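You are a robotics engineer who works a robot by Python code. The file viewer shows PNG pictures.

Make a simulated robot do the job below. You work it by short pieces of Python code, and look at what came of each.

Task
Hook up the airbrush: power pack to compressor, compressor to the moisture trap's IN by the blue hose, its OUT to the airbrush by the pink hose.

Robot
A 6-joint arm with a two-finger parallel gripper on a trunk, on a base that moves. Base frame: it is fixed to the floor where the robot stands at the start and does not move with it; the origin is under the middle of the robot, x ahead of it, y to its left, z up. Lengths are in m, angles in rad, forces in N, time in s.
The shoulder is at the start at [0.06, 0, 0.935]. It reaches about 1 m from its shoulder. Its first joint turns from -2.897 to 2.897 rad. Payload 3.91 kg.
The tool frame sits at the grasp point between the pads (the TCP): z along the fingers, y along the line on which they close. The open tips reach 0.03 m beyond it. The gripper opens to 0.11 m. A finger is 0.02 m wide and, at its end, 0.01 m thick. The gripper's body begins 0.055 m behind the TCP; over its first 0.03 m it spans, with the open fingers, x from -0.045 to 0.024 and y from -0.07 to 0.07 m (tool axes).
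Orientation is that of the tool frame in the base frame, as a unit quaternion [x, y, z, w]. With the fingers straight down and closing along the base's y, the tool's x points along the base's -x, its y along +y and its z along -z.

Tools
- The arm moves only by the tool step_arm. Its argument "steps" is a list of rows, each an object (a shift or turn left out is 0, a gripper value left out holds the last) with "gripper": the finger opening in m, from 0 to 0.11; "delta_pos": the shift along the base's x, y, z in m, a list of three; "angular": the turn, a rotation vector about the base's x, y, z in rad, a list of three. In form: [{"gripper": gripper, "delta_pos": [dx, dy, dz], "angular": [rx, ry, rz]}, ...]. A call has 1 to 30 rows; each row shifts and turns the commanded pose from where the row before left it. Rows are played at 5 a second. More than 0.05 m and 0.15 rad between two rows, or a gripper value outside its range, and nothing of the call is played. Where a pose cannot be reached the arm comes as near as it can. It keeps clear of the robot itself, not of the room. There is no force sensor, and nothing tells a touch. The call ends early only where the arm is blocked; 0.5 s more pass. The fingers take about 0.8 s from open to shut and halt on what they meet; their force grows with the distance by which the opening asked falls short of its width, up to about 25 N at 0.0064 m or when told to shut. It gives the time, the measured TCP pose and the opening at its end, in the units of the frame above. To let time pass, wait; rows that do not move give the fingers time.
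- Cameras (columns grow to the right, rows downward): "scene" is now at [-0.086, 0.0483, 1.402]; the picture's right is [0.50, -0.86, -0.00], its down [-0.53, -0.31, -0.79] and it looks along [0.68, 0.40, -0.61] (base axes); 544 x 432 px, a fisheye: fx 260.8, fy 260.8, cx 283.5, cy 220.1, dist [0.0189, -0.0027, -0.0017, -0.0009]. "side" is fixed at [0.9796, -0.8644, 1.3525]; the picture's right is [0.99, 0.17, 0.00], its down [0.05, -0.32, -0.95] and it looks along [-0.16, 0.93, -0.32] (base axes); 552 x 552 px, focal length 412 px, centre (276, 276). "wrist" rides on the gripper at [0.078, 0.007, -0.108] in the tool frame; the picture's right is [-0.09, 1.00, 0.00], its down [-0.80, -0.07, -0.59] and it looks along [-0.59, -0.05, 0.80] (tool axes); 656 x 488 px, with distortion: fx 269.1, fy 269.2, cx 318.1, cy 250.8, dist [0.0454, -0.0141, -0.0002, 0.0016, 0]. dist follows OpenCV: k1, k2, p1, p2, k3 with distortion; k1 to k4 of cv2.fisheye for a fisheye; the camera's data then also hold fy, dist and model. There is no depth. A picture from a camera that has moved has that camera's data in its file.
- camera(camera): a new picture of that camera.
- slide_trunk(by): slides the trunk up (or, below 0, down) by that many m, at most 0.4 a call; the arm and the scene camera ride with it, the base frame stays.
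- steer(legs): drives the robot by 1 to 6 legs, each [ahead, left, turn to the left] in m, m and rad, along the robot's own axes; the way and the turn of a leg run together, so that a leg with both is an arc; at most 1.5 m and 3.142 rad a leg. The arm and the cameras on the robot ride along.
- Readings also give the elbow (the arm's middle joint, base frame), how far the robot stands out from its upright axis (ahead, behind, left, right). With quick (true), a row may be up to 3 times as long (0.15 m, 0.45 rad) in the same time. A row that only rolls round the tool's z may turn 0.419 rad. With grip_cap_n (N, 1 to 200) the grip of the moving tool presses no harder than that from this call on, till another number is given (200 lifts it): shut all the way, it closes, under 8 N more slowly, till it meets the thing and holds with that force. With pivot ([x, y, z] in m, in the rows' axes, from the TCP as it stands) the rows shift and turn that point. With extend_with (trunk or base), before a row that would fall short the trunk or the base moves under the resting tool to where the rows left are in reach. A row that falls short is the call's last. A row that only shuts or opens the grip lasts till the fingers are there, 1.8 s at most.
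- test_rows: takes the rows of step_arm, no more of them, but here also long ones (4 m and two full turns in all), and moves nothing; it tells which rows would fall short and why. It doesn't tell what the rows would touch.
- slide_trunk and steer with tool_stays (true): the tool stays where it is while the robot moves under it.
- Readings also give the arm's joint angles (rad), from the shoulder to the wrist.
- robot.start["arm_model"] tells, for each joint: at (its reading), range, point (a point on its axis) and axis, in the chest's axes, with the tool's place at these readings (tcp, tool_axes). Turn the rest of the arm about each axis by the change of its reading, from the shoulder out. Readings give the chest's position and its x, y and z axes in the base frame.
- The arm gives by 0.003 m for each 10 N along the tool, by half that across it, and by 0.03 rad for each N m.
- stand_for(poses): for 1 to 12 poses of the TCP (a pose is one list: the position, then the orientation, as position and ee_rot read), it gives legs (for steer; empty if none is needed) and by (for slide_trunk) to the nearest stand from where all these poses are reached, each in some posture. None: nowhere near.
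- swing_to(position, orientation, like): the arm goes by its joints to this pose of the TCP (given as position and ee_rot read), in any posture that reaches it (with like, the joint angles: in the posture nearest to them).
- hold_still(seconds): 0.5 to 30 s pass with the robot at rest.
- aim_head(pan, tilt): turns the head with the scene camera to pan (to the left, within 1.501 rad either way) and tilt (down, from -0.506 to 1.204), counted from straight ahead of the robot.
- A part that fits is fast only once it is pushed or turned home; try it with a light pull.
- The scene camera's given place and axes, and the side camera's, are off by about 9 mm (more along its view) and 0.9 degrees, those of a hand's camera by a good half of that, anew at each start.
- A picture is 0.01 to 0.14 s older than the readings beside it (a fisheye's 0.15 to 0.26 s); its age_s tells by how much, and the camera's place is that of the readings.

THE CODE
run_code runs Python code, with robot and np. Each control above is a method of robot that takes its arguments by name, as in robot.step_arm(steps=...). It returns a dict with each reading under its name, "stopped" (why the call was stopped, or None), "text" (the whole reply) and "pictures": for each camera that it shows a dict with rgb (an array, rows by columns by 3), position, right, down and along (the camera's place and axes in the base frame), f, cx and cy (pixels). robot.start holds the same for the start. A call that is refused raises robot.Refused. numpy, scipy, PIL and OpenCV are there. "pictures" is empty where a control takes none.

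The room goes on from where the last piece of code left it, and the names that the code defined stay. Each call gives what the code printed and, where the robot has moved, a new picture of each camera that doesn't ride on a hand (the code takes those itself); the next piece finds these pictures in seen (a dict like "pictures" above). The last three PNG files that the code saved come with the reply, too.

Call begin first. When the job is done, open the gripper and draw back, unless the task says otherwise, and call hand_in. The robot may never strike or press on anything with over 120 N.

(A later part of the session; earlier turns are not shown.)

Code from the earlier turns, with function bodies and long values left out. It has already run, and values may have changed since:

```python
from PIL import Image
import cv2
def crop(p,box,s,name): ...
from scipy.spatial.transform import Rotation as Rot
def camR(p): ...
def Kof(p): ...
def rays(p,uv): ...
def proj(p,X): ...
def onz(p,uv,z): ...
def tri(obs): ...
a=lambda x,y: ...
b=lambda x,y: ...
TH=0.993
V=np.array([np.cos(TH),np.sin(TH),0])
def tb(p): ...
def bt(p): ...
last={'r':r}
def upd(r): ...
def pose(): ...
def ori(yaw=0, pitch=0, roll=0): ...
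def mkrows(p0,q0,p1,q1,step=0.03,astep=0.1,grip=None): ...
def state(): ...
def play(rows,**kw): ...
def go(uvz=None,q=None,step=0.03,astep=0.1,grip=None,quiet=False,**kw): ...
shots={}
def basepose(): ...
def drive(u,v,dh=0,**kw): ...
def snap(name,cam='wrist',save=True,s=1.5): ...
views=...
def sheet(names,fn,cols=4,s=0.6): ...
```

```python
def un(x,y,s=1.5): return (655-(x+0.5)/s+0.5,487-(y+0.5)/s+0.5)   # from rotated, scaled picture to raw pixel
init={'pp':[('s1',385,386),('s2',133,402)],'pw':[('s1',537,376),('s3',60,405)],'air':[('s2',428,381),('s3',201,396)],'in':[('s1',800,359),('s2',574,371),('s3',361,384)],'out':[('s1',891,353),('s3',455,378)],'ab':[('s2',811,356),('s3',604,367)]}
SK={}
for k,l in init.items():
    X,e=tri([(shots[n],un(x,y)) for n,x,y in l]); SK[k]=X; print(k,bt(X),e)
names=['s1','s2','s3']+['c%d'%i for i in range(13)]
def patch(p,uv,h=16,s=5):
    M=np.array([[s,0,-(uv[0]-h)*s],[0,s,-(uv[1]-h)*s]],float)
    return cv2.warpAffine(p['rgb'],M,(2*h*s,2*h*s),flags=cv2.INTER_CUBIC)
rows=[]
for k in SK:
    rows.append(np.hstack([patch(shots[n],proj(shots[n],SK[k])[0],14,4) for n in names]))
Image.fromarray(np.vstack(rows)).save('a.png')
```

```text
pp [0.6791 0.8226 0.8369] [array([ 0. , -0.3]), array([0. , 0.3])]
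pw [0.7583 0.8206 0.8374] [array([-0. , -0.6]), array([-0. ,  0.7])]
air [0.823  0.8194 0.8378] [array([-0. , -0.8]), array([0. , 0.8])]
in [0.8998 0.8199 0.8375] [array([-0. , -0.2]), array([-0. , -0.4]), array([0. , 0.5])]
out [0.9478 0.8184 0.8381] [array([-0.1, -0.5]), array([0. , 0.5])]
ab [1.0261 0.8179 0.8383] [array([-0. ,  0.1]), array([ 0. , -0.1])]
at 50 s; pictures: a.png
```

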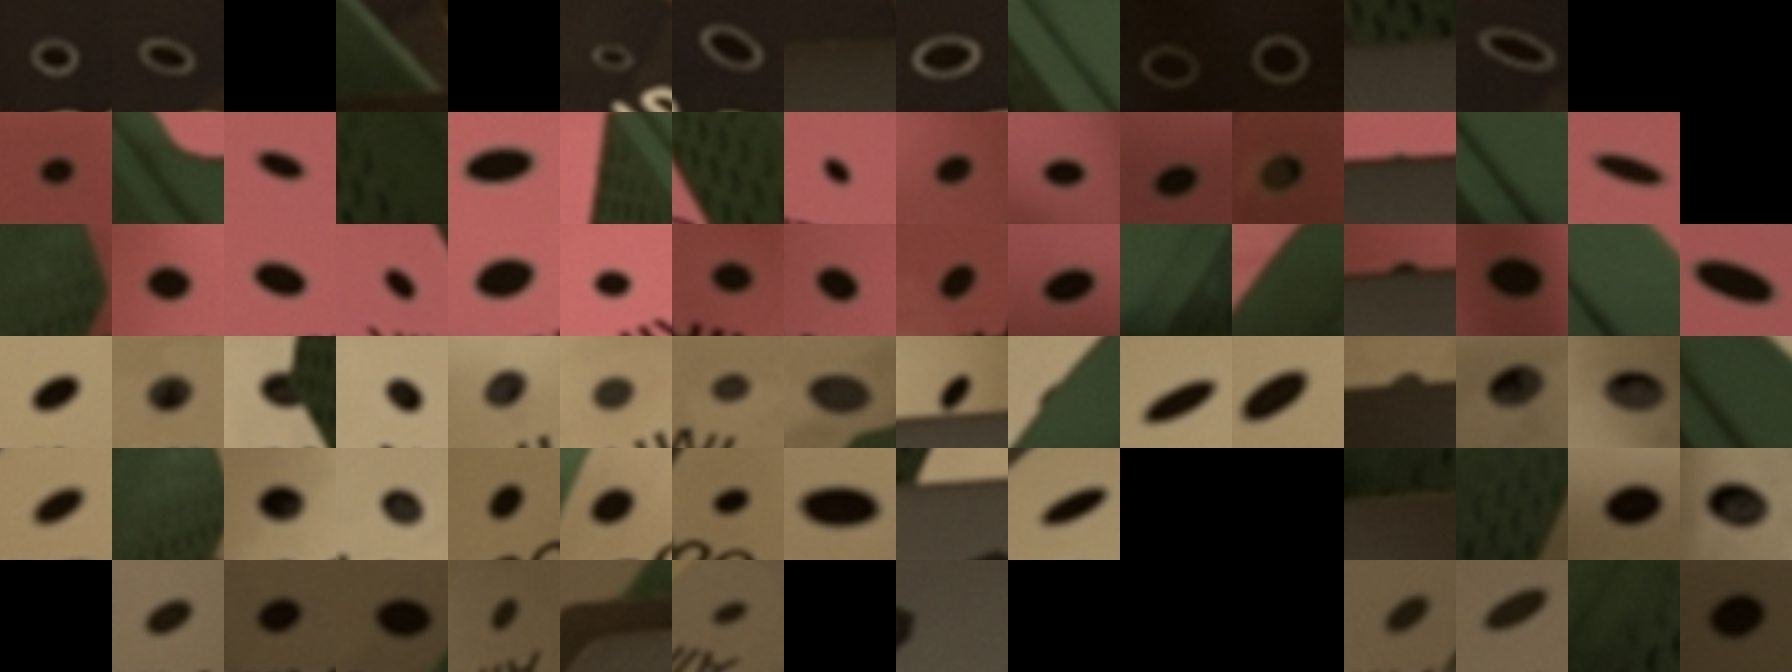

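```python
from scipy import ndimage as ndi
from scipy.optimize import least_squares
def blob(p,uv,ring=False,h=14,s=6):
    P=patch(p,uv,h,s).astype(float); g=P[...,0]*0.6+P[...,1]*0.4
    g=ndi.gaussian_filter(g,2)
    c=h*s
    if ring:
        bg=np.median(g); pk=np.percentile(g[c-8*s:c+8*s,c-9*s:c+9*s],98)
        m=ndi.binary_fill_holes(g>bg+0.35*(pk-bg))
    else:
        bg=np.median(g); mn=g[c-4*s:c+4*s,c-4*s:c+4*s].min()
        m=ndi.binary_fill_holes(g<mn+0.6*(bg-mn))
    L,n=ndi.label(m)
    if n==0: return None
    cs=ndi.center_of_mass(m,L,range(1,n+1)); ar=ndi.sum(m,L,range(1,n+1))
    j=int(np.argmin([np.hypot(y-c,x-c)+(1e3 if a<8*s*s else 0) for (y,x),a in zip(cs,ar)]))
    y,x=cs[j]
    return np.array([uv[0]-h+x/s,uv[1]-h+y/s]),ar[j]/s/s
vis={'pp':[0,1,5,6,8,10,11,13],'pw':[0,2,4,7,8,9,10,11,14],'air':[1,2,3,4,5,6,7,8,9,13,15],'in':[0,1,3,4,5,6,7,10,11,13,14],'out':[0,2,3,4,5,6,7,9,14,15],'ab':[1,2,3,4,6,12,13,15]}
OBS=[]
for k in vis:
    for i in vis[k]:
        p=shots[names[i]]; uv0=proj(p,SK[k])[0]; uv,ar=blob(p,uv0,k=='pp'); OBS.append((k,names[i],uv))
        if np.linalg.norm(uv-uv0)>3: print(k,names[i],uv-uv0,ar)
# nominal hand-eye
allw=[shots[n] for n in names+['w1','w2']]
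HE_t=np.mean([s['q'].inv().apply(s['position']-s['tcp']) for s in allw],0)
HE_R=Rot.concatenate([s['q'].inv()*Rot.from_matrix(camR(s)) for s in allw]).mean()
print(HE_t,HE_R.as_matrix())
def tool_from_cam(s):
    q=Rot.from_matrix(camR(s))*HE_R.inv(); return s['position']-q.apply(HE_t),q
def camfrom(s,t,q,het,heR):
    d=dict(s); M=(q*heR).as_matrix(); d['position']=t+q.apply(het); d['right'],d['down'],d['along']=M.T; return d
def BA(src,sp=0.0008,sr=0.002,spx=0.2):
    ns=sorted(set(o[1] for o in OBS)); ks=list(SK)
    base={n:(tool_from_cam(shots[n]) if src=='cam' else (shots[n]['tcp'],shots[n]['q'])) for n in ns}
    def f(x,full=False):
        het=HE_t+x[:3]; heR=HE_R*Rot.from_rotvec(x[3:6]); P=x[6:24].reshape(6,3); D=x[24:].reshape(-1,6)
        cams={n:camfrom(shots[n],base[n][0]+D[i,:3],Rot.from_rotvec(D[i,3:])*base[n][1],het,heR) for i,n in enumerate(ns)}
        e=np.array([proj(cams[n],P[ks.index(k)])[0]-uv for k,n,uv in OBS])
        if full: return e,P,D
        return np.r_[e.ravel()/spx,D[:,:3].ravel()/sp,D[:,3:].ravel()/sr,x[:3]/0.004,x[3:6]/0.008]
    x0=np.r_[np.zeros(6),np.array([SK[k] for k in ks]).ravel(),np.zeros(6*len(ns))]
    o=least_squares(f,x0,x_scale=1e-3); e,P,D=f(o.x,True)
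    sd=np.sqrt(np.diag(np.linalg.inv(o.jac.T@o.jac)))
    print(src,'cost',o.cost,'he',o.x[:6],'sd',sd[:6],'rms',e.std(),'D',D.std(0)); print(bt(P))
    return o.x
xa=BA('cam'); xb=BA('tcp')
```

```text
pp c7 [-1.7413  2.5668] 130.05555555555557
pw c7 [-0.1059  3.2418] 66.75
in c0 [3.0331 0.7548] 55.97222222222222
in c8 [-3.514   0.9634] 125.41666666666667
[ 0.0783  0.0065 -0.1081] [[-0.0882 -0.8007 -0.5926]
 [ 0.9961 -0.0709 -0.0524]
 [-0.0001 -0.5949  0.8038]]
cam cost 13.013558462388826 he [ 0.0004 -0.0002  0.0023  0.0028 -0.0027  0.004 ] sd [0.0009 0.0009 0.0012 0.0024 0.0025 0.0022] rms 0.0429743998047891 D [0.0005 0.0005 0.0004 0.0005 0.0006 0.0005]
[[0.681  0.8219 0.8351]
 [0.7593 0.8208 0.8351]
 [0.8236 0.8197 0.8353]
 [0.8997 0.8184 0.8355]
 [0.948  0.8178 0.8354]
 [1.026  0.8165 0.8357]]
tcp cost 18.52421258949421 he [ 0.0015 -0.0005  0.0015  0.0018  0.0011  0.0055] sd [0.0009 0.0009 0.0012 0.0024 0.0024 0.0022] rms 0.04876967726746851 D [0.0005 0.0005 0.0007 0.0004 0.0007 0.0008]
[[0.6814 0.8192 0.8375]
 [0.7589 0.8187 0.837 ]
 [0.8229 0.818  0.8367]
 [0.899  0.8172 0.8363]
 [0.9473 0.8167 0.836 ]
 [1.0258 0.816  0.8355]]
at 50 s; pictures: none, as the robot has not moved
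```

```python
het=HE_t+(xa[:3]+xb[:3])/2; heR=HE_R*Rot.from_rotvec((xa[3:6]+xb[3:6])/2)
def toolpose(s):
    t,q=tool_from_cam(s); 
    return 0.65*t+0.35*s['tcp'], Rot.from_rotvec(0.2*(s['q']*q.inv()).as_rotvec())*q
def cal(n):
    s=shots[n]; t,q=toolpose(s); d=camfrom(s,t,q,het,heR); d['t']=t; d['Q']=q; return d
go([0.95,0.70,1.0],ori(0,0))
go([0.6,0.52,1.02],ori(-45,0))
go([0.44,0.53,1.0],ori(-90,-10)); snap('k1')
go([0.50,0.54,0.88],ori(-90,0)); snap('k2')
```

```text
t 51.8 uvz [0.9505 0.6998 1.001 ] w 0.1101 -x [-0.0014  1.      0.0053] z [ 0.0029  0.0053 -1.    ] J [0.255, 0.747, 0.0, 1.361, -0.002, 1.026, -0.262] stop None
t 55.8 uvz [0.6011 0.5197 1.0193] w 0.1101 -x [0.7066 0.7076 0.0042] z [ 0.0018  0.0041 -1.    ] J [-0.611, 0.386, 0.0, 1.916, -0.007, 0.836, 1.395] stop None
t 58.9 uvz [0.4371 0.5297 1.0013] w 0.1101 -x [ 0.9846 -0.0003 -0.1746] z [-0.1746  0.0001 -0.9846] J [-0.833, 0.56, 0.0, 1.686, 0.173, 0.773, 2.281] stop None
t 60.4 uvz [0.5009 0.5408 0.8777] w 0.1101 -x [ 1.      0.0039 -0.0008] z [-0.0008 -0.0044 -1.    ] J [-0.771, 0.812, 0.0, 1.785, 0.005, 0.548, 2.33] stop None
at 60 s; pictures: scene, side, k1.png, k2.png
```

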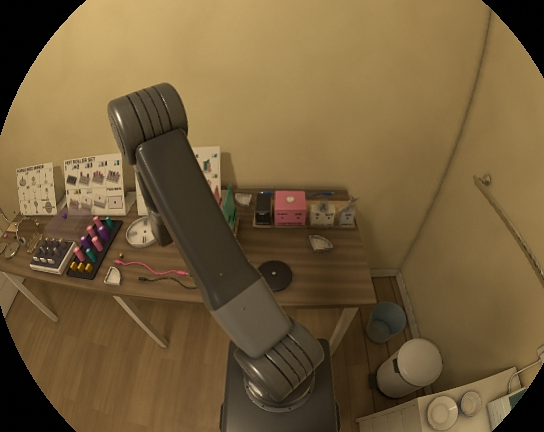

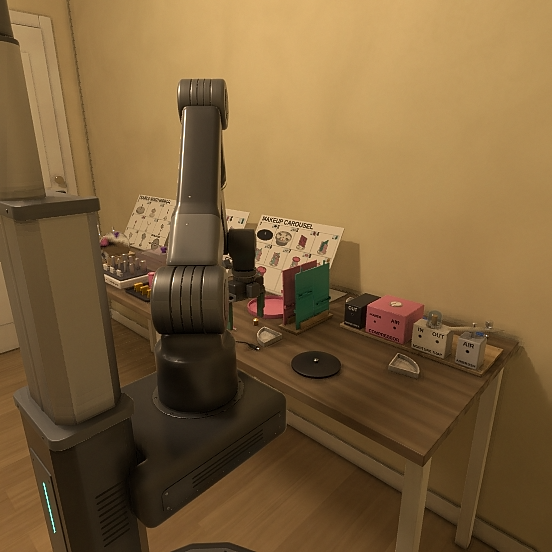

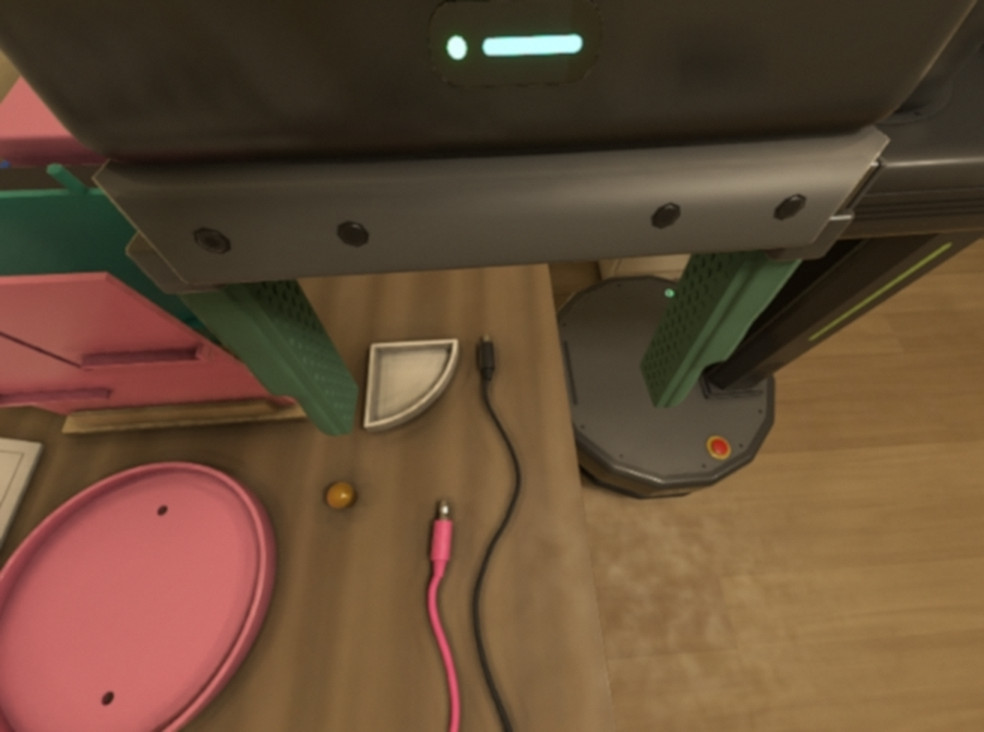

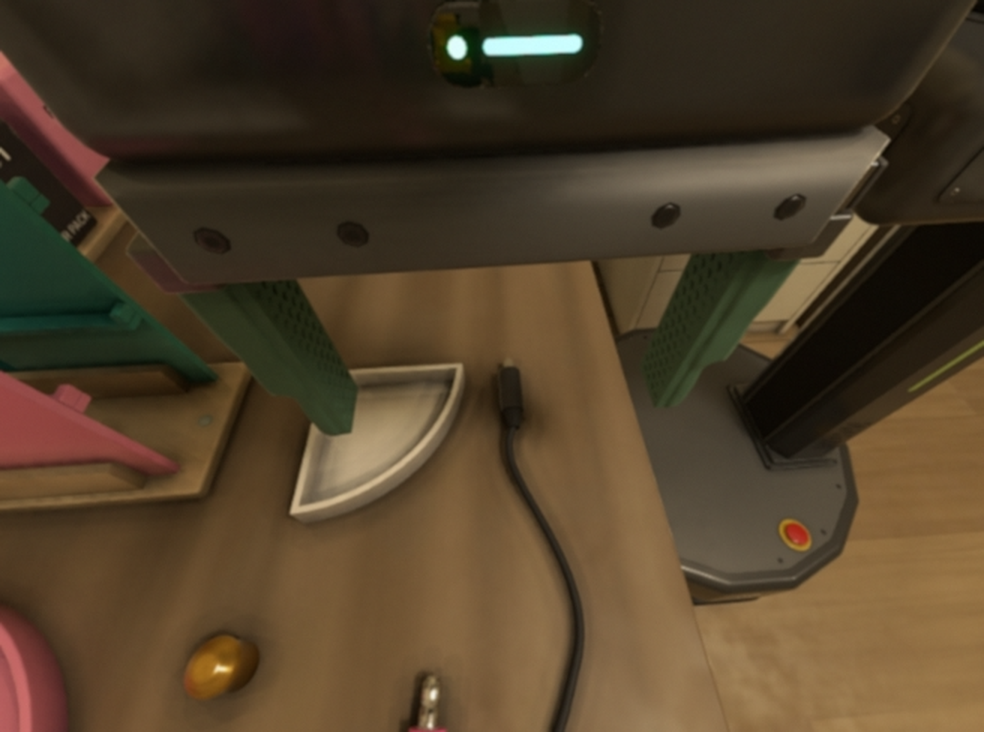

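```python
def zoom(n,uv,h=40,s=10,fn=None):
    P=patch(shots[n],uv,h,s)[::-1,::-1]
    if fn: Image.fromarray(P).save(fn)
    return P
print(bt(tri([(cal('k1'),un(486,358)),(cal('k2'),un(510,388))])[0]))
go([0.585,0.535,0.85],ori(-90,0)); snap('k3')
go([0.60,0.535,0.835],ori(-90,-10)); snap('k4')
```

```text
[0.5295 0.5349 0.8085]
t 61.6 uvz [0.5872 0.5345 0.8515] w 0.1101 -x [ 1.     -0.0024 -0.0011] z [-0.0011  0.0038 -1.    ] J [-0.616, 0.836, 0.0, 1.932, -0.003, 0.367, 2.19] stop None
t 62.9 uvz [0.5988 0.5336 0.8344] w 0.1101 -x [ 0.9853 -0.0007 -0.171 ] z [-0.171  -0.0051 -0.9853] J [-0.485, 0.867, 0.0, 1.892, 0.482, 0.339, 1.599] stop None
at 63 s; pictures: scene, side, k3.png, k4.png
```

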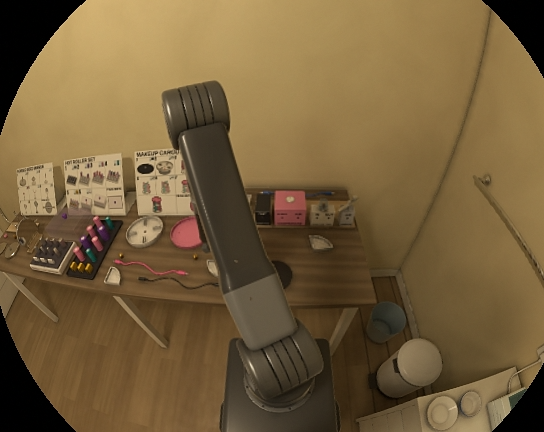

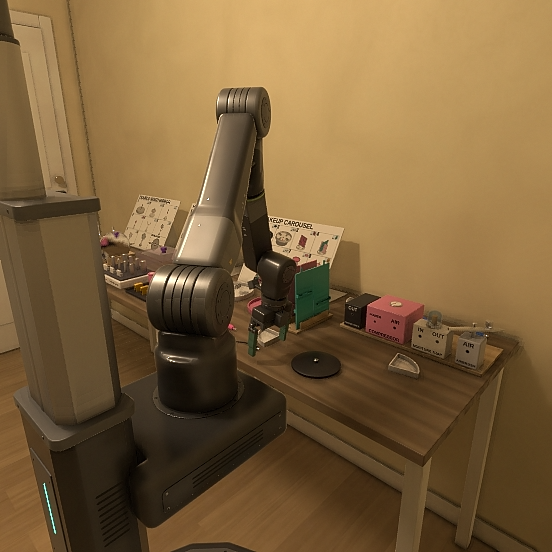

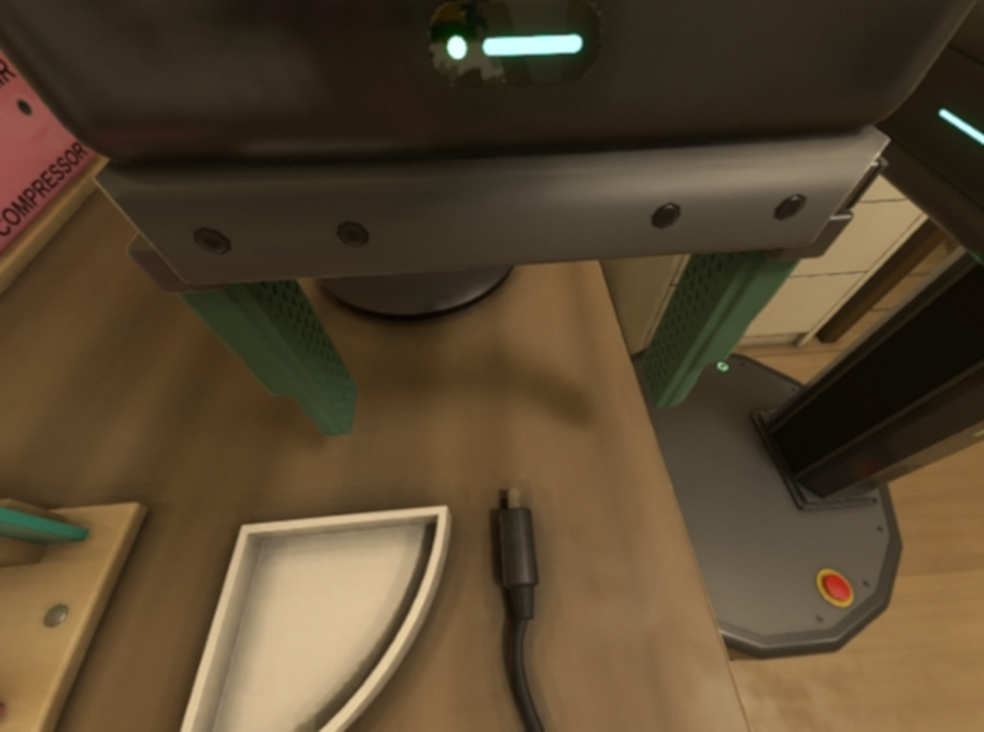

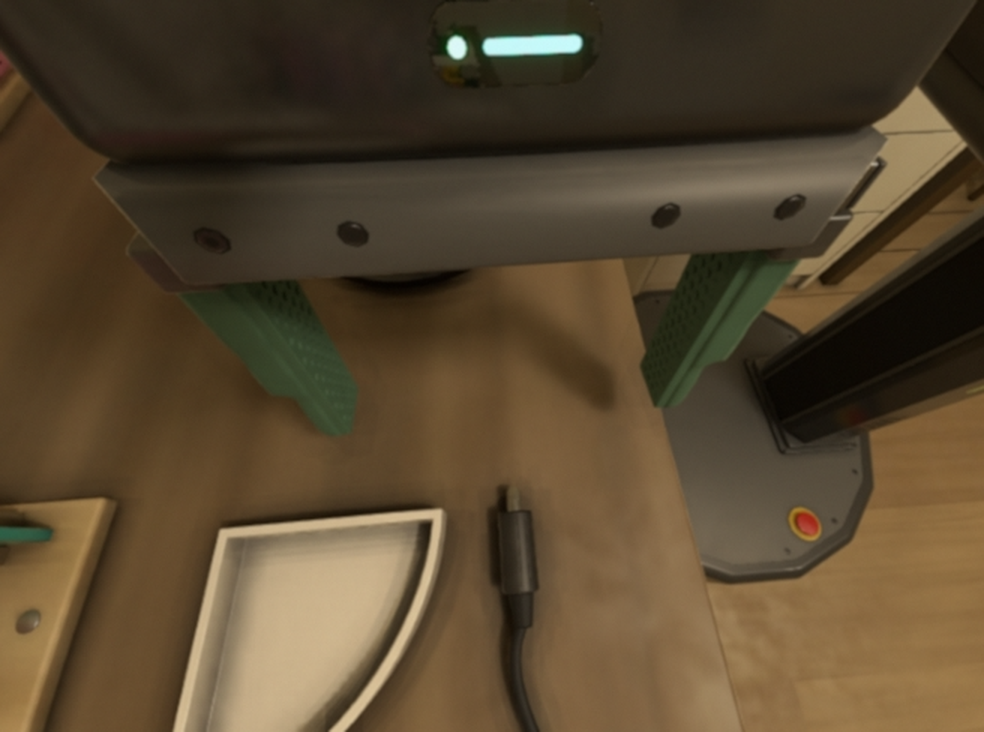

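```python
def zgrid(n,c,h=40,s=10,marks=None):
    # c: centre in raw pixels; picture rotated 180; labelled with raw pixel coordinates
    c=np.round(c).astype(int)
    P=np.ascontiguousarray(patch(shots[n],c,h,s)[::-1,::-1]); N=2*h*s
    P=np.clip(255*(P/255.)**0.75*1.15,0,255).astype(np.uint8)
    f=lambda u,v:(int(round(N-1-(u-(c[0]-h))*s)),int(round(N-1-(v-(c[1]-h))*s)))
    for u in range((c[0]-h)//10*10+10,c[0]+h,10):
        x,_=f(u,0); cv2.line(P,(x,0),(x,10),(255,255,0),1); cv2.putText(P,str(u),(x-14,24),0,0.42,(255,255,0),1)
    for v in range((c[1]-h)//10*10+10,c[1]+h,10):
        _,y=f(0,v); cv2.line(P,(0,y),(10,y),(255,255,0),1); cv2.putText(P,str(v),(12,y+4),0,0.42,(255,255,0),1)
    if marks is not None:
        for m in marks: cv2.circle(P,f(*m),2,(0,255,255),-1)
    return P
for nm,l in {'trayA':[('k2',462,364),('k3',447,507),('k4',443,510),('k1',458,339)],'tip':[('k2',508,361),('k3',514,490),('k4',513,486),('k1',487,337)],'front':[('k2',509,368),('k3',515,509),('k4',515,512)],'back':[('k2',512,409),('k3',520,586),('k4',520,593)],'boardcorner':[('k3',140,504),('k4',108,499),('k2',243,363)]}.items():
    X,e=tri([(cal(n),un(x,y)) for n,x,y in l]); print(nm,bt(X),e)
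Image.fromarray(np.hstack([zgrid('k3',un(518,555),55,7),zgrid('k4',un(518,555),55,7)])).save('a.png')
```

```text
trayA [0.5564 0.5595 0.7955] [array([-0.8,  0.3]), array([-1.1,  0.8]), array([ 0.5, -0.5]), array([ 0.8, -0.3])]
tip [0.564  0.5326 0.7832] [array([-0.5, -0.5]), array([-0.5,  0.5]), array([ 0. , -0.4]), array([0.5, 0.3])]
front [0.5538 0.5334 0.7914] [array([-0., -0.]), array([-0.5,  0.2]), array([ 0.5, -0.2])]
back [0.528  0.5343 0.7895] [array([ 0.1, -0.1]), array([-0.7,  0.8]), array([ 0.7, -0.6])]
boardcorner [0.5749 0.6875 0.7843] [array([1.3, 0.7]), array([3.6, 0.3]), array([-2.7, -1.3])]
at 63 s; pictures: a.png
```

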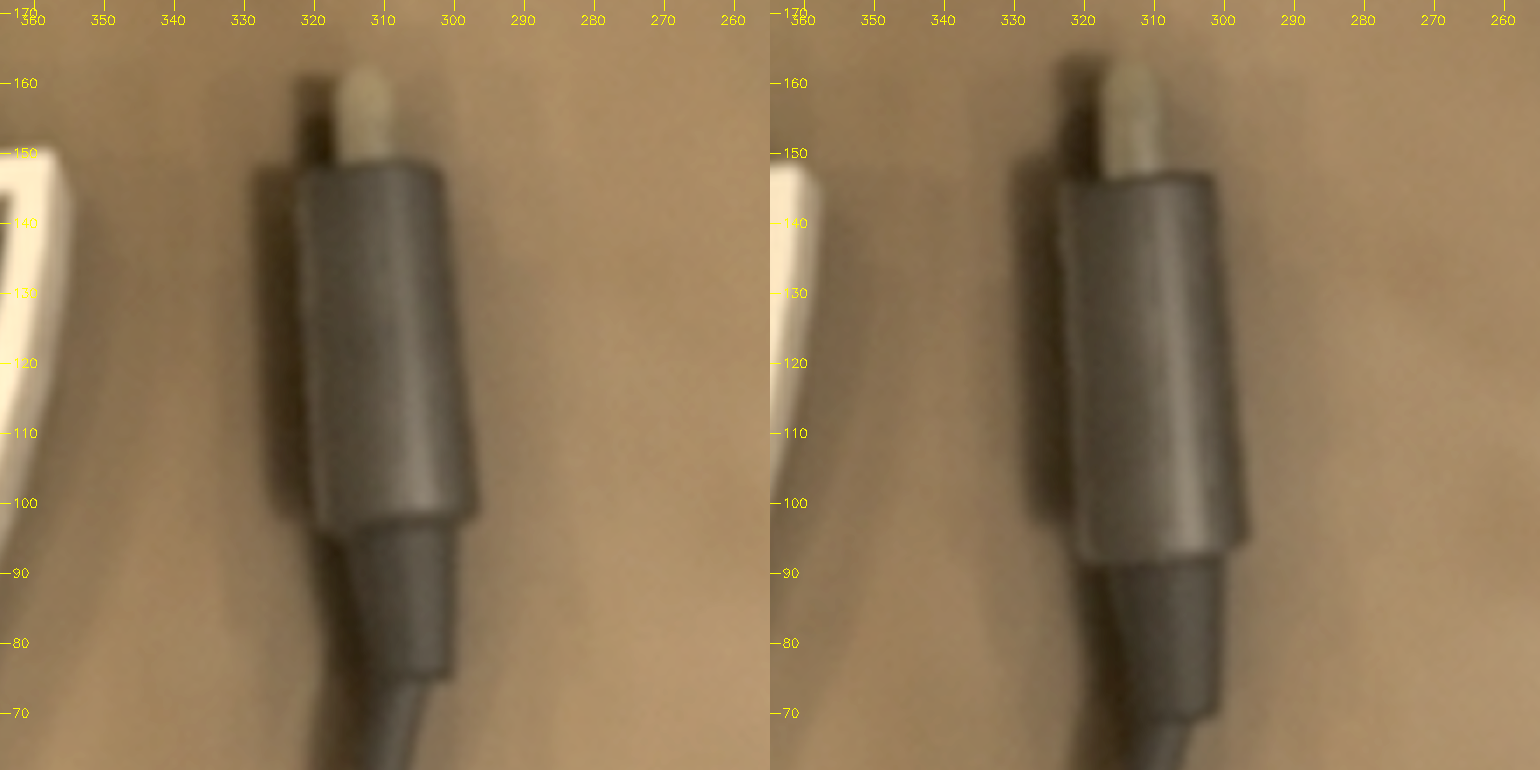

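```python
go([0.57,0.535,0.85],ori(-90,0))
go([0.555,0.55,0.85],ori(-30,0)); snap('k5')
go([0.55,0.555,0.85],ori(0,0)); snap('k6')
Image.fromarray(np.hstack([zgrid('k4',un(320,370),60,6),zgrid('k4',un(680,350),60,6)])).save('a.png')
```

```text
t 63.8 uvz [0.5681 0.5369 0.8521] w 0.1101 -x [1.     0.002  0.0013] z [ 0.0013  0.0025 -1.    ] J [-0.653, 0.841, 0.0, 1.902, -0.007, 0.394, 2.224] stop None
t 66.3 uvz [0.5562 0.5501 0.8492] w 0.1101 -x [ 0.5011  0.8654 -0.    ] z [ 0.  0. -1.] J [-0.656, 0.864, 0.0, 1.848, 0.003, 0.426, 1.173] stop None
t 67.9 uvz [0.5513 0.5549 0.8498] w 0.1101 -x [-0.0041  1.     -0.007 ] z [-0.0038 -0.007  -1.    ] J [-0.656, 0.867, 0.0, 1.822, 0.016, 0.456, 0.634] stop None
at 68 s; pictures: scene, side, k5.png, k6.png, a.png
```

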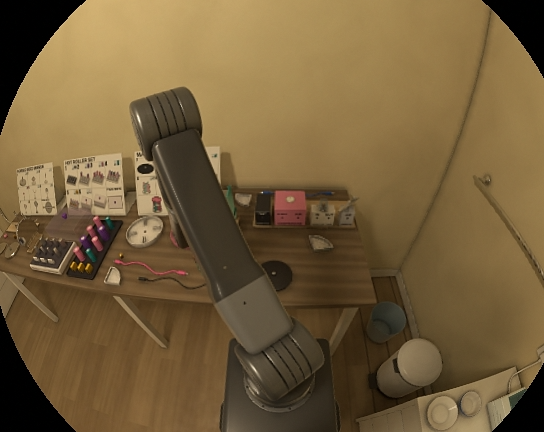

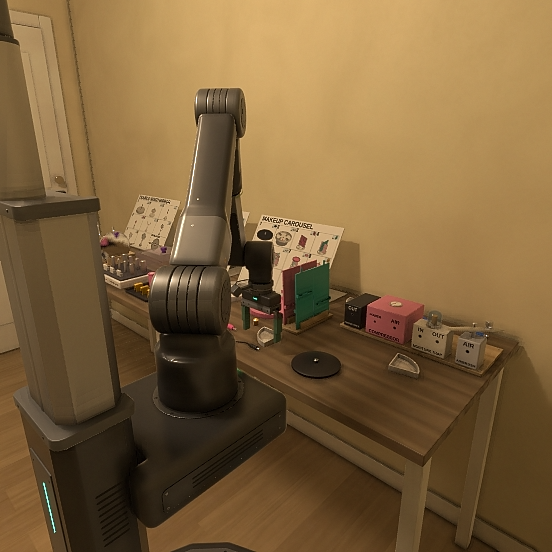

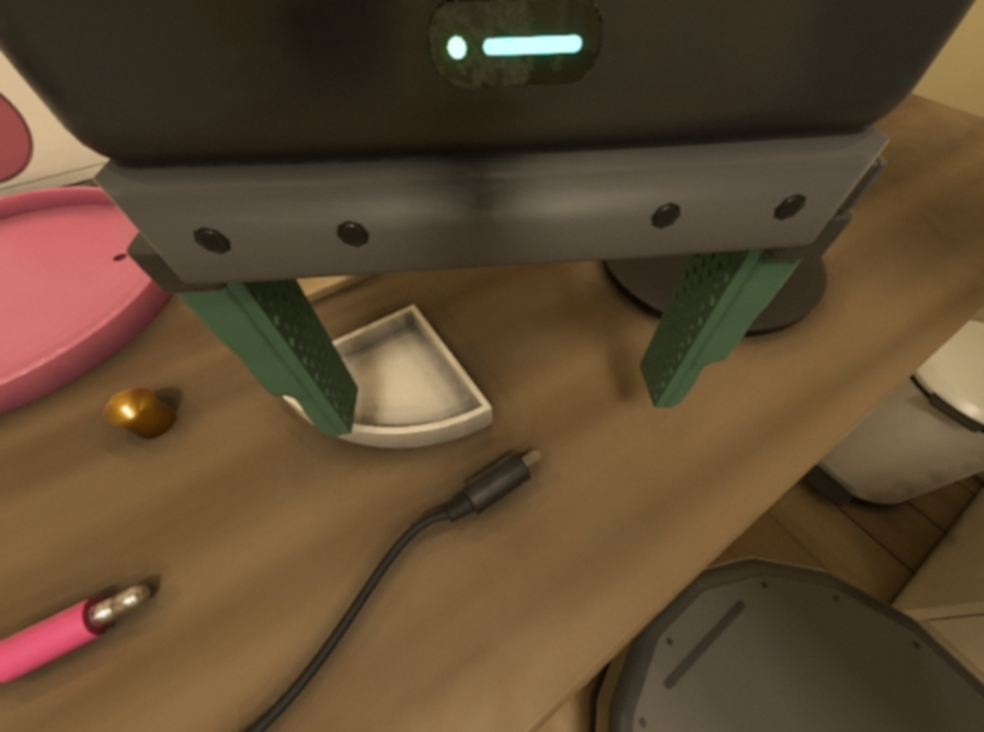

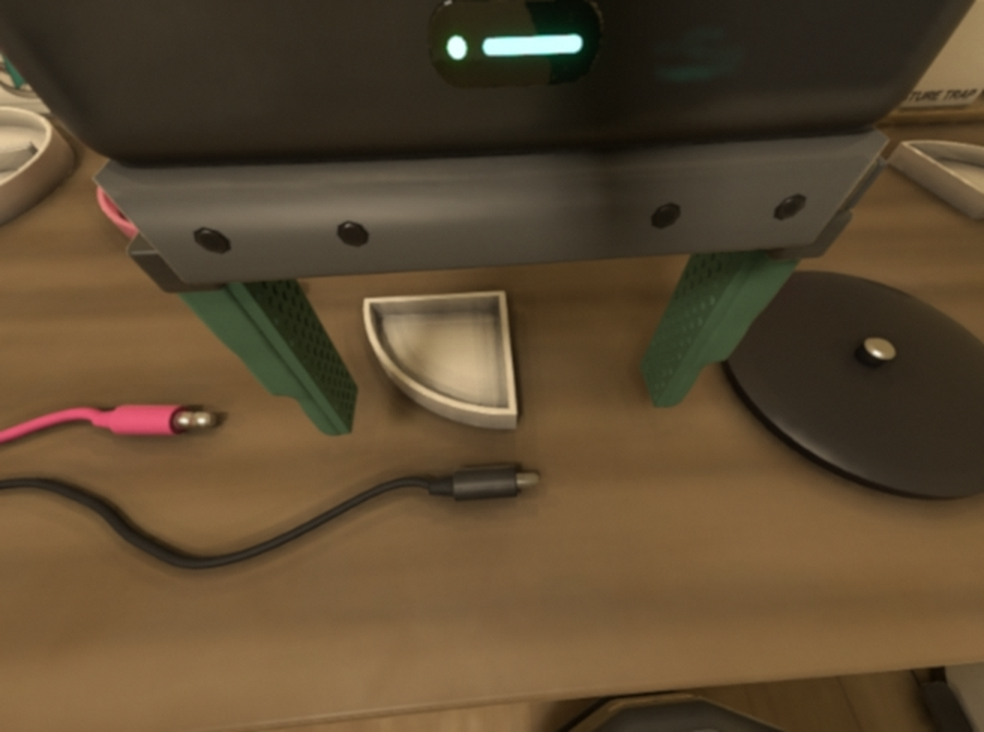

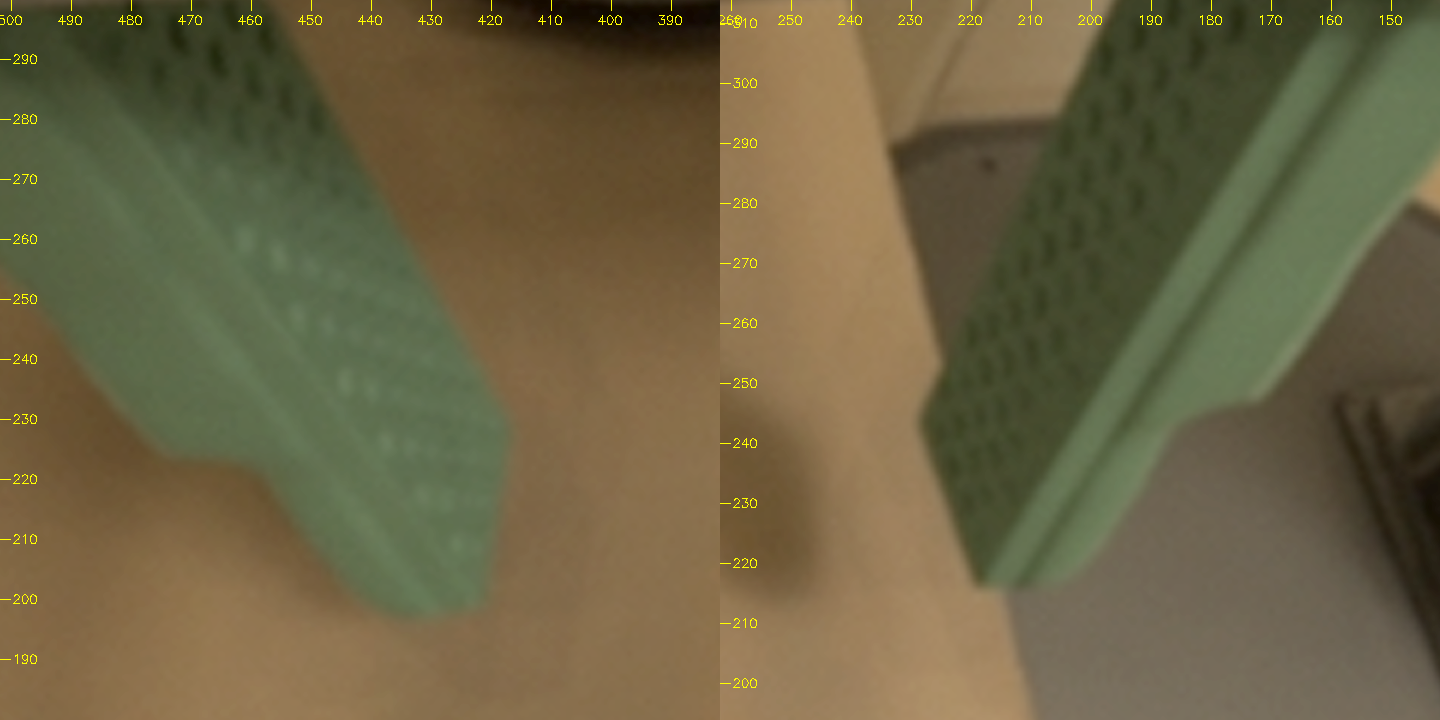

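```python
TC=camfrom(shots['k4'],np.zeros(3),Rot.identity(),het,heR)   # camera in the tool frame
def ony(p,uv,y):
    d=rays(p,uv); t=(y-p['position'][1])/d[:,1]; return p['position']+d*t[:,None]
print(ony(TC,[(416.3,228.5),(420.5,199)],0.055),ony(TC,[(228.5,243.5),(219,216)],-0.055))
print(proj(TC,[(-0.01,0.055,0.03),(0.01,0.055,0.03),(-0.01,-0.055,0.03),(0.01,-0.055,0.03)]))
Image.fromarray(np.hstack([zgrid('k5',un(490,485),45,8),zgrid('k6',un(485,482),45,8)])).save('a.png')
for nm,l in {'trayA':[('k2',462,364),('k3',447,507),('k4',443,510),('k5',491,407),('k6',516,413)],'tip':[('k3',514,490),('k4',513,486),('k5',539,454),('k6',539,479)],'traybase':[('k5',491,424),('k6',516,428),('k3',451,516)]}.items():
    X,e=tri([(cal(n),un(x,y)) for n,x,y in l]); print(nm,bt(X),e)
```

```text
[[-0.0077  0.055   0.0268]
 [ 0.0106  0.055   0.0271]] [[-0.007  -0.055   0.0255]
 [ 0.0114 -0.055   0.0259]]
[[414.1979 228.9231]
 [418.685  197.7063]
 [231.8868 243.3649]
 [221.8716 214.5701]]
trayA [0.5567 0.5601 0.7947] [array([-0.1,  0. ]), array([-0.2,  1. ]), array([1.5, 0. ]), array([-1.1, -0.5]), array([ 1.5, -0. ])]
tip [0.5639 0.5332 0.7847] [array([0.4, 1. ]), array([ 0.9, -0.3]), array([-1.3, -0.4]), array([ 1.6, -0.2])]
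traybase [0.5573 0.5611 0.7771] [array([-1.6,  0.4]), array([ 1.2, -0.2]), array([ 0.7, -0.5])]
at 68 s; pictures: a.png
```

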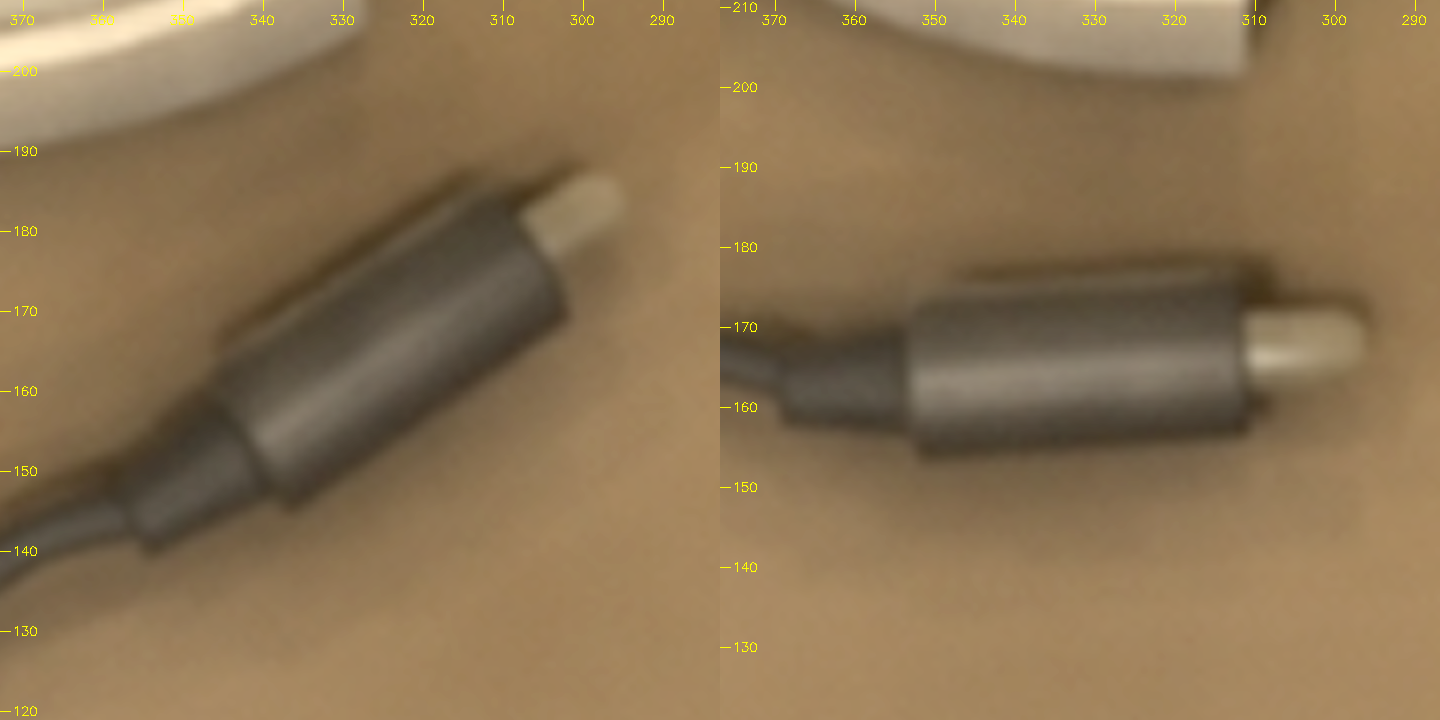

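```python
def onv(p,uv,v):
    d=rays(p,uv); t=(v-p['position']@V)/(d@V); return p['position']+d*t[:,None]
print('comp top',bt(onv(cal('s2'),un(480,308),0.82)),'pp top',bt(onv(cal('s1'),un(440,335),0.822)),'trap top',bt(onv(cal('s3'),un(490,310),0.818)),'ab top',bt(onv(cal('s3'),un(600,308),0.817)))
print('board',bt(onv(cal('s3'),un(400,443),0.818)))
def raw(x,y,s=1.5): return ((x+.5)/s-.5,(y+.5)/s-.5)
print('airbrush tail',tri([(cal('s3'),un(511,292)),(cal('w2'),raw(285,296)),(cal('w1'),raw(333,314))]))
X,e=tri([(cal('s3'),un(511,292)),(cal('w2'),raw(285,296)),(cal('w1'),raw(333,314))]); print(bt(X))
X,e=tri([(cal('s1'),un(858,230)),(cal('w2'),raw(372,347)),(cal('w1'),raw(402,349))]); print('dome core',bt(X),e)
go([0.540,0.5325,0.85],ori(-90,0),grip=0.026)
go([0.540,0.5325,0.825],ori(-90,0),step=0.01); upd(robot.hold_still(seconds=0.5)); snap('g1')
```

```text
comp top [[0.8531 0.82   0.876 ]] pp top [[0.7121 0.822  0.8634]] trap top [[0.968  0.818  0.8731]] ab top [[1.0206 0.817  0.8707]]
board [[0.9121 0.818  0.7919]]
airbrush tail (array([1.2587, 0.1388, 0.8892]), [array([-2.3,  1.6]), array([ 1.4, -0.2]), array([ 0.2, -0.3])])
[0.9785 0.8037 0.8892]
dome core [0.9236 0.8435 0.8945] [array([1.1, 0.3]), array([ 1.1, -1.4]), array([-1.2,  0.8])]
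t 71.4 uvz [0.539  0.5308 0.8494] w 0.0255 -x [ 1.     -0.0024  0.0061] z [ 0.0061 -0.0065 -1.    ] J [-0.721, 0.857, 0.0, 1.866, -0.002, 0.426, 2.293] stop None
t 72.3 uvz [0.5401 0.5331 0.8244] w 0.0255 -x [ 1.     -0.0043 -0.0011] z [-0.0011  0.0038 -1.    ] J [-0.716, 0.922, 0.0, 1.862, 0.0, 0.354, 2.286] stop None
at 73 s; pictures: scene, side, g1.png
```

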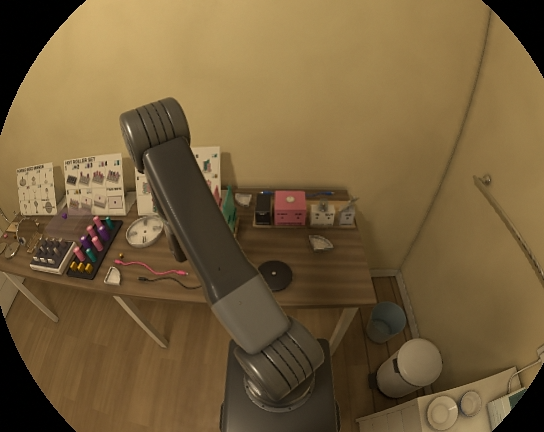

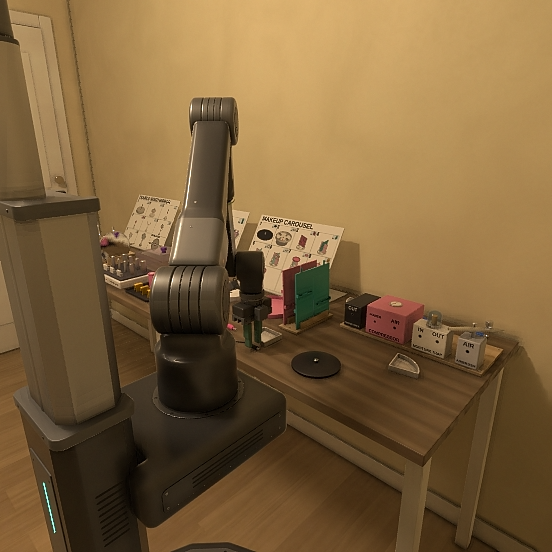

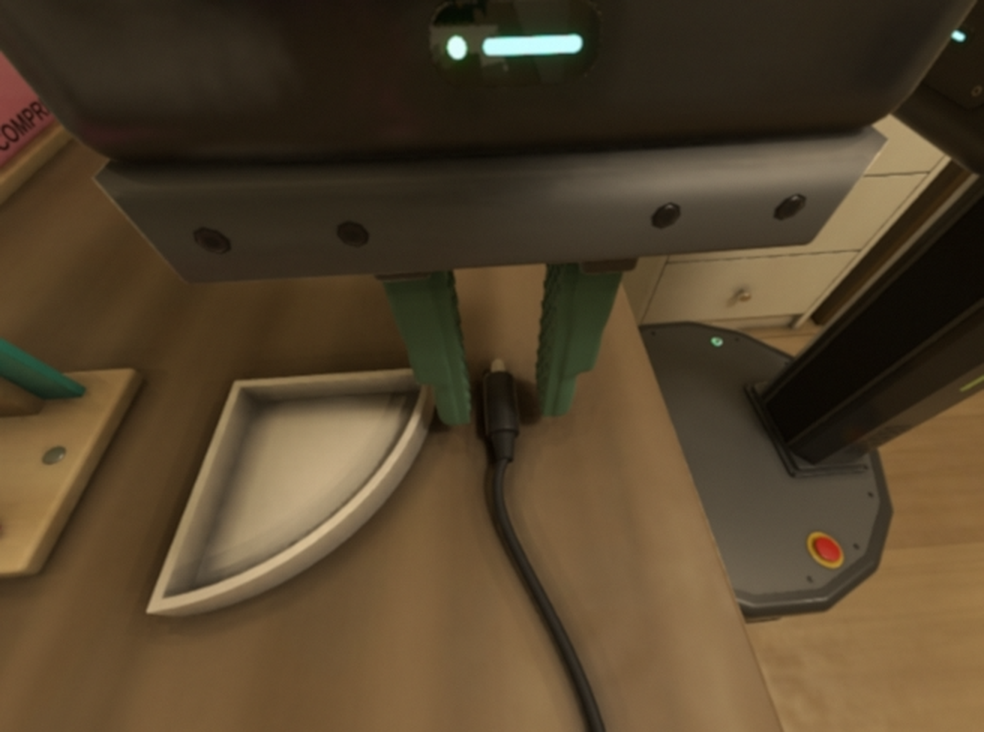

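```python
def rel(d=(0,0,0),rv=(0,0,0),step=0.01,astep=0.1,grip=None,quiet=False,**kw):
    d=tb(d); rv=tb(np.radians(rv))
    n=int(max(1,np.ceil(np.linalg.norm(d)/step),np.ceil(np.linalg.norm(rv)/astep)))
    rows=[{'delta_pos':(d/n).tolist(),'angular':(rv/n).tolist()} for i in range(n)]
    if grip is not None:
        for x in rows: x['gripper']=grip
    r=play(rows,**kw)
    if not quiet: state()
    return r
def grip(w,n=3,**kw):
    r=play([{'gripper':w}]*n,**kw); state(); return r
def look(n,save=True,wait=0.5):
    if wait: upd(robot.hold_still(seconds=wait))
    snap(n,save=save); c=cal(n); print(n,'tool',bt(c['t']),'-x',-bt(c['Q'].as_matrix()[:,0]),'y',bt(c['Q'].as_matrix()[:,1]),'w',c['w']); return c
c=cal('g1'); print(bt(c['t']))
rel((0,0.0005,0.809-bt(c['t'])[2]),step=0.005)
look('g2')
grip(0.0,grip_cap_n=8)
grip(0.0,grip_cap_n=200)
look('g3')
Image.fromarray(np.hstack([zgrid('g2',(322,225),55,7),zgrid('g3',(322,225),55,7)])).save('a.png')
```

```text
[0.541  0.5322 0.8234]
t 73.9 uvz [0.5401 0.5327 0.8109] w 0.0255 -x [ 1.     -0.0043 -0.0011] z [-0.0011  0.0038 -1.    ] J [-0.716, 0.96, 0.0, 1.855, 0.0, 0.323, 2.286] stop None
g2 tool [0.5408 0.5324 0.8106] -x [ 1.     -0.0026 -0.0027] y [0.0026 1.     0.0026] w 0.0254
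t 76.3 uvz [0.5402 0.533  0.8112] w 0.0125 -x [ 1.     -0.0063 -0.0017] z [-0.0017  0.0058 -1.    ] J [-0.716, 0.958, 0.0, 1.857, 0.0, 0.318, 2.288] stop None
t 77.0 uvz [0.5403 0.5329 0.8112] w 0.012 -x [ 1.     -0.0063 -0.0036] z [-0.0036  0.0052 -1.    ] J [-0.716, 0.958, 0.0, 1.859, 0.0, 0.316, 2.288] stop None
g3 tool [0.5404 0.5323 0.81  ] -x [ 1.     -0.005  -0.0057] y [0.005  1.     0.0059] w 0.012
at 78 s; pictures: scene, side, g2.png, g3.png, a.png
```

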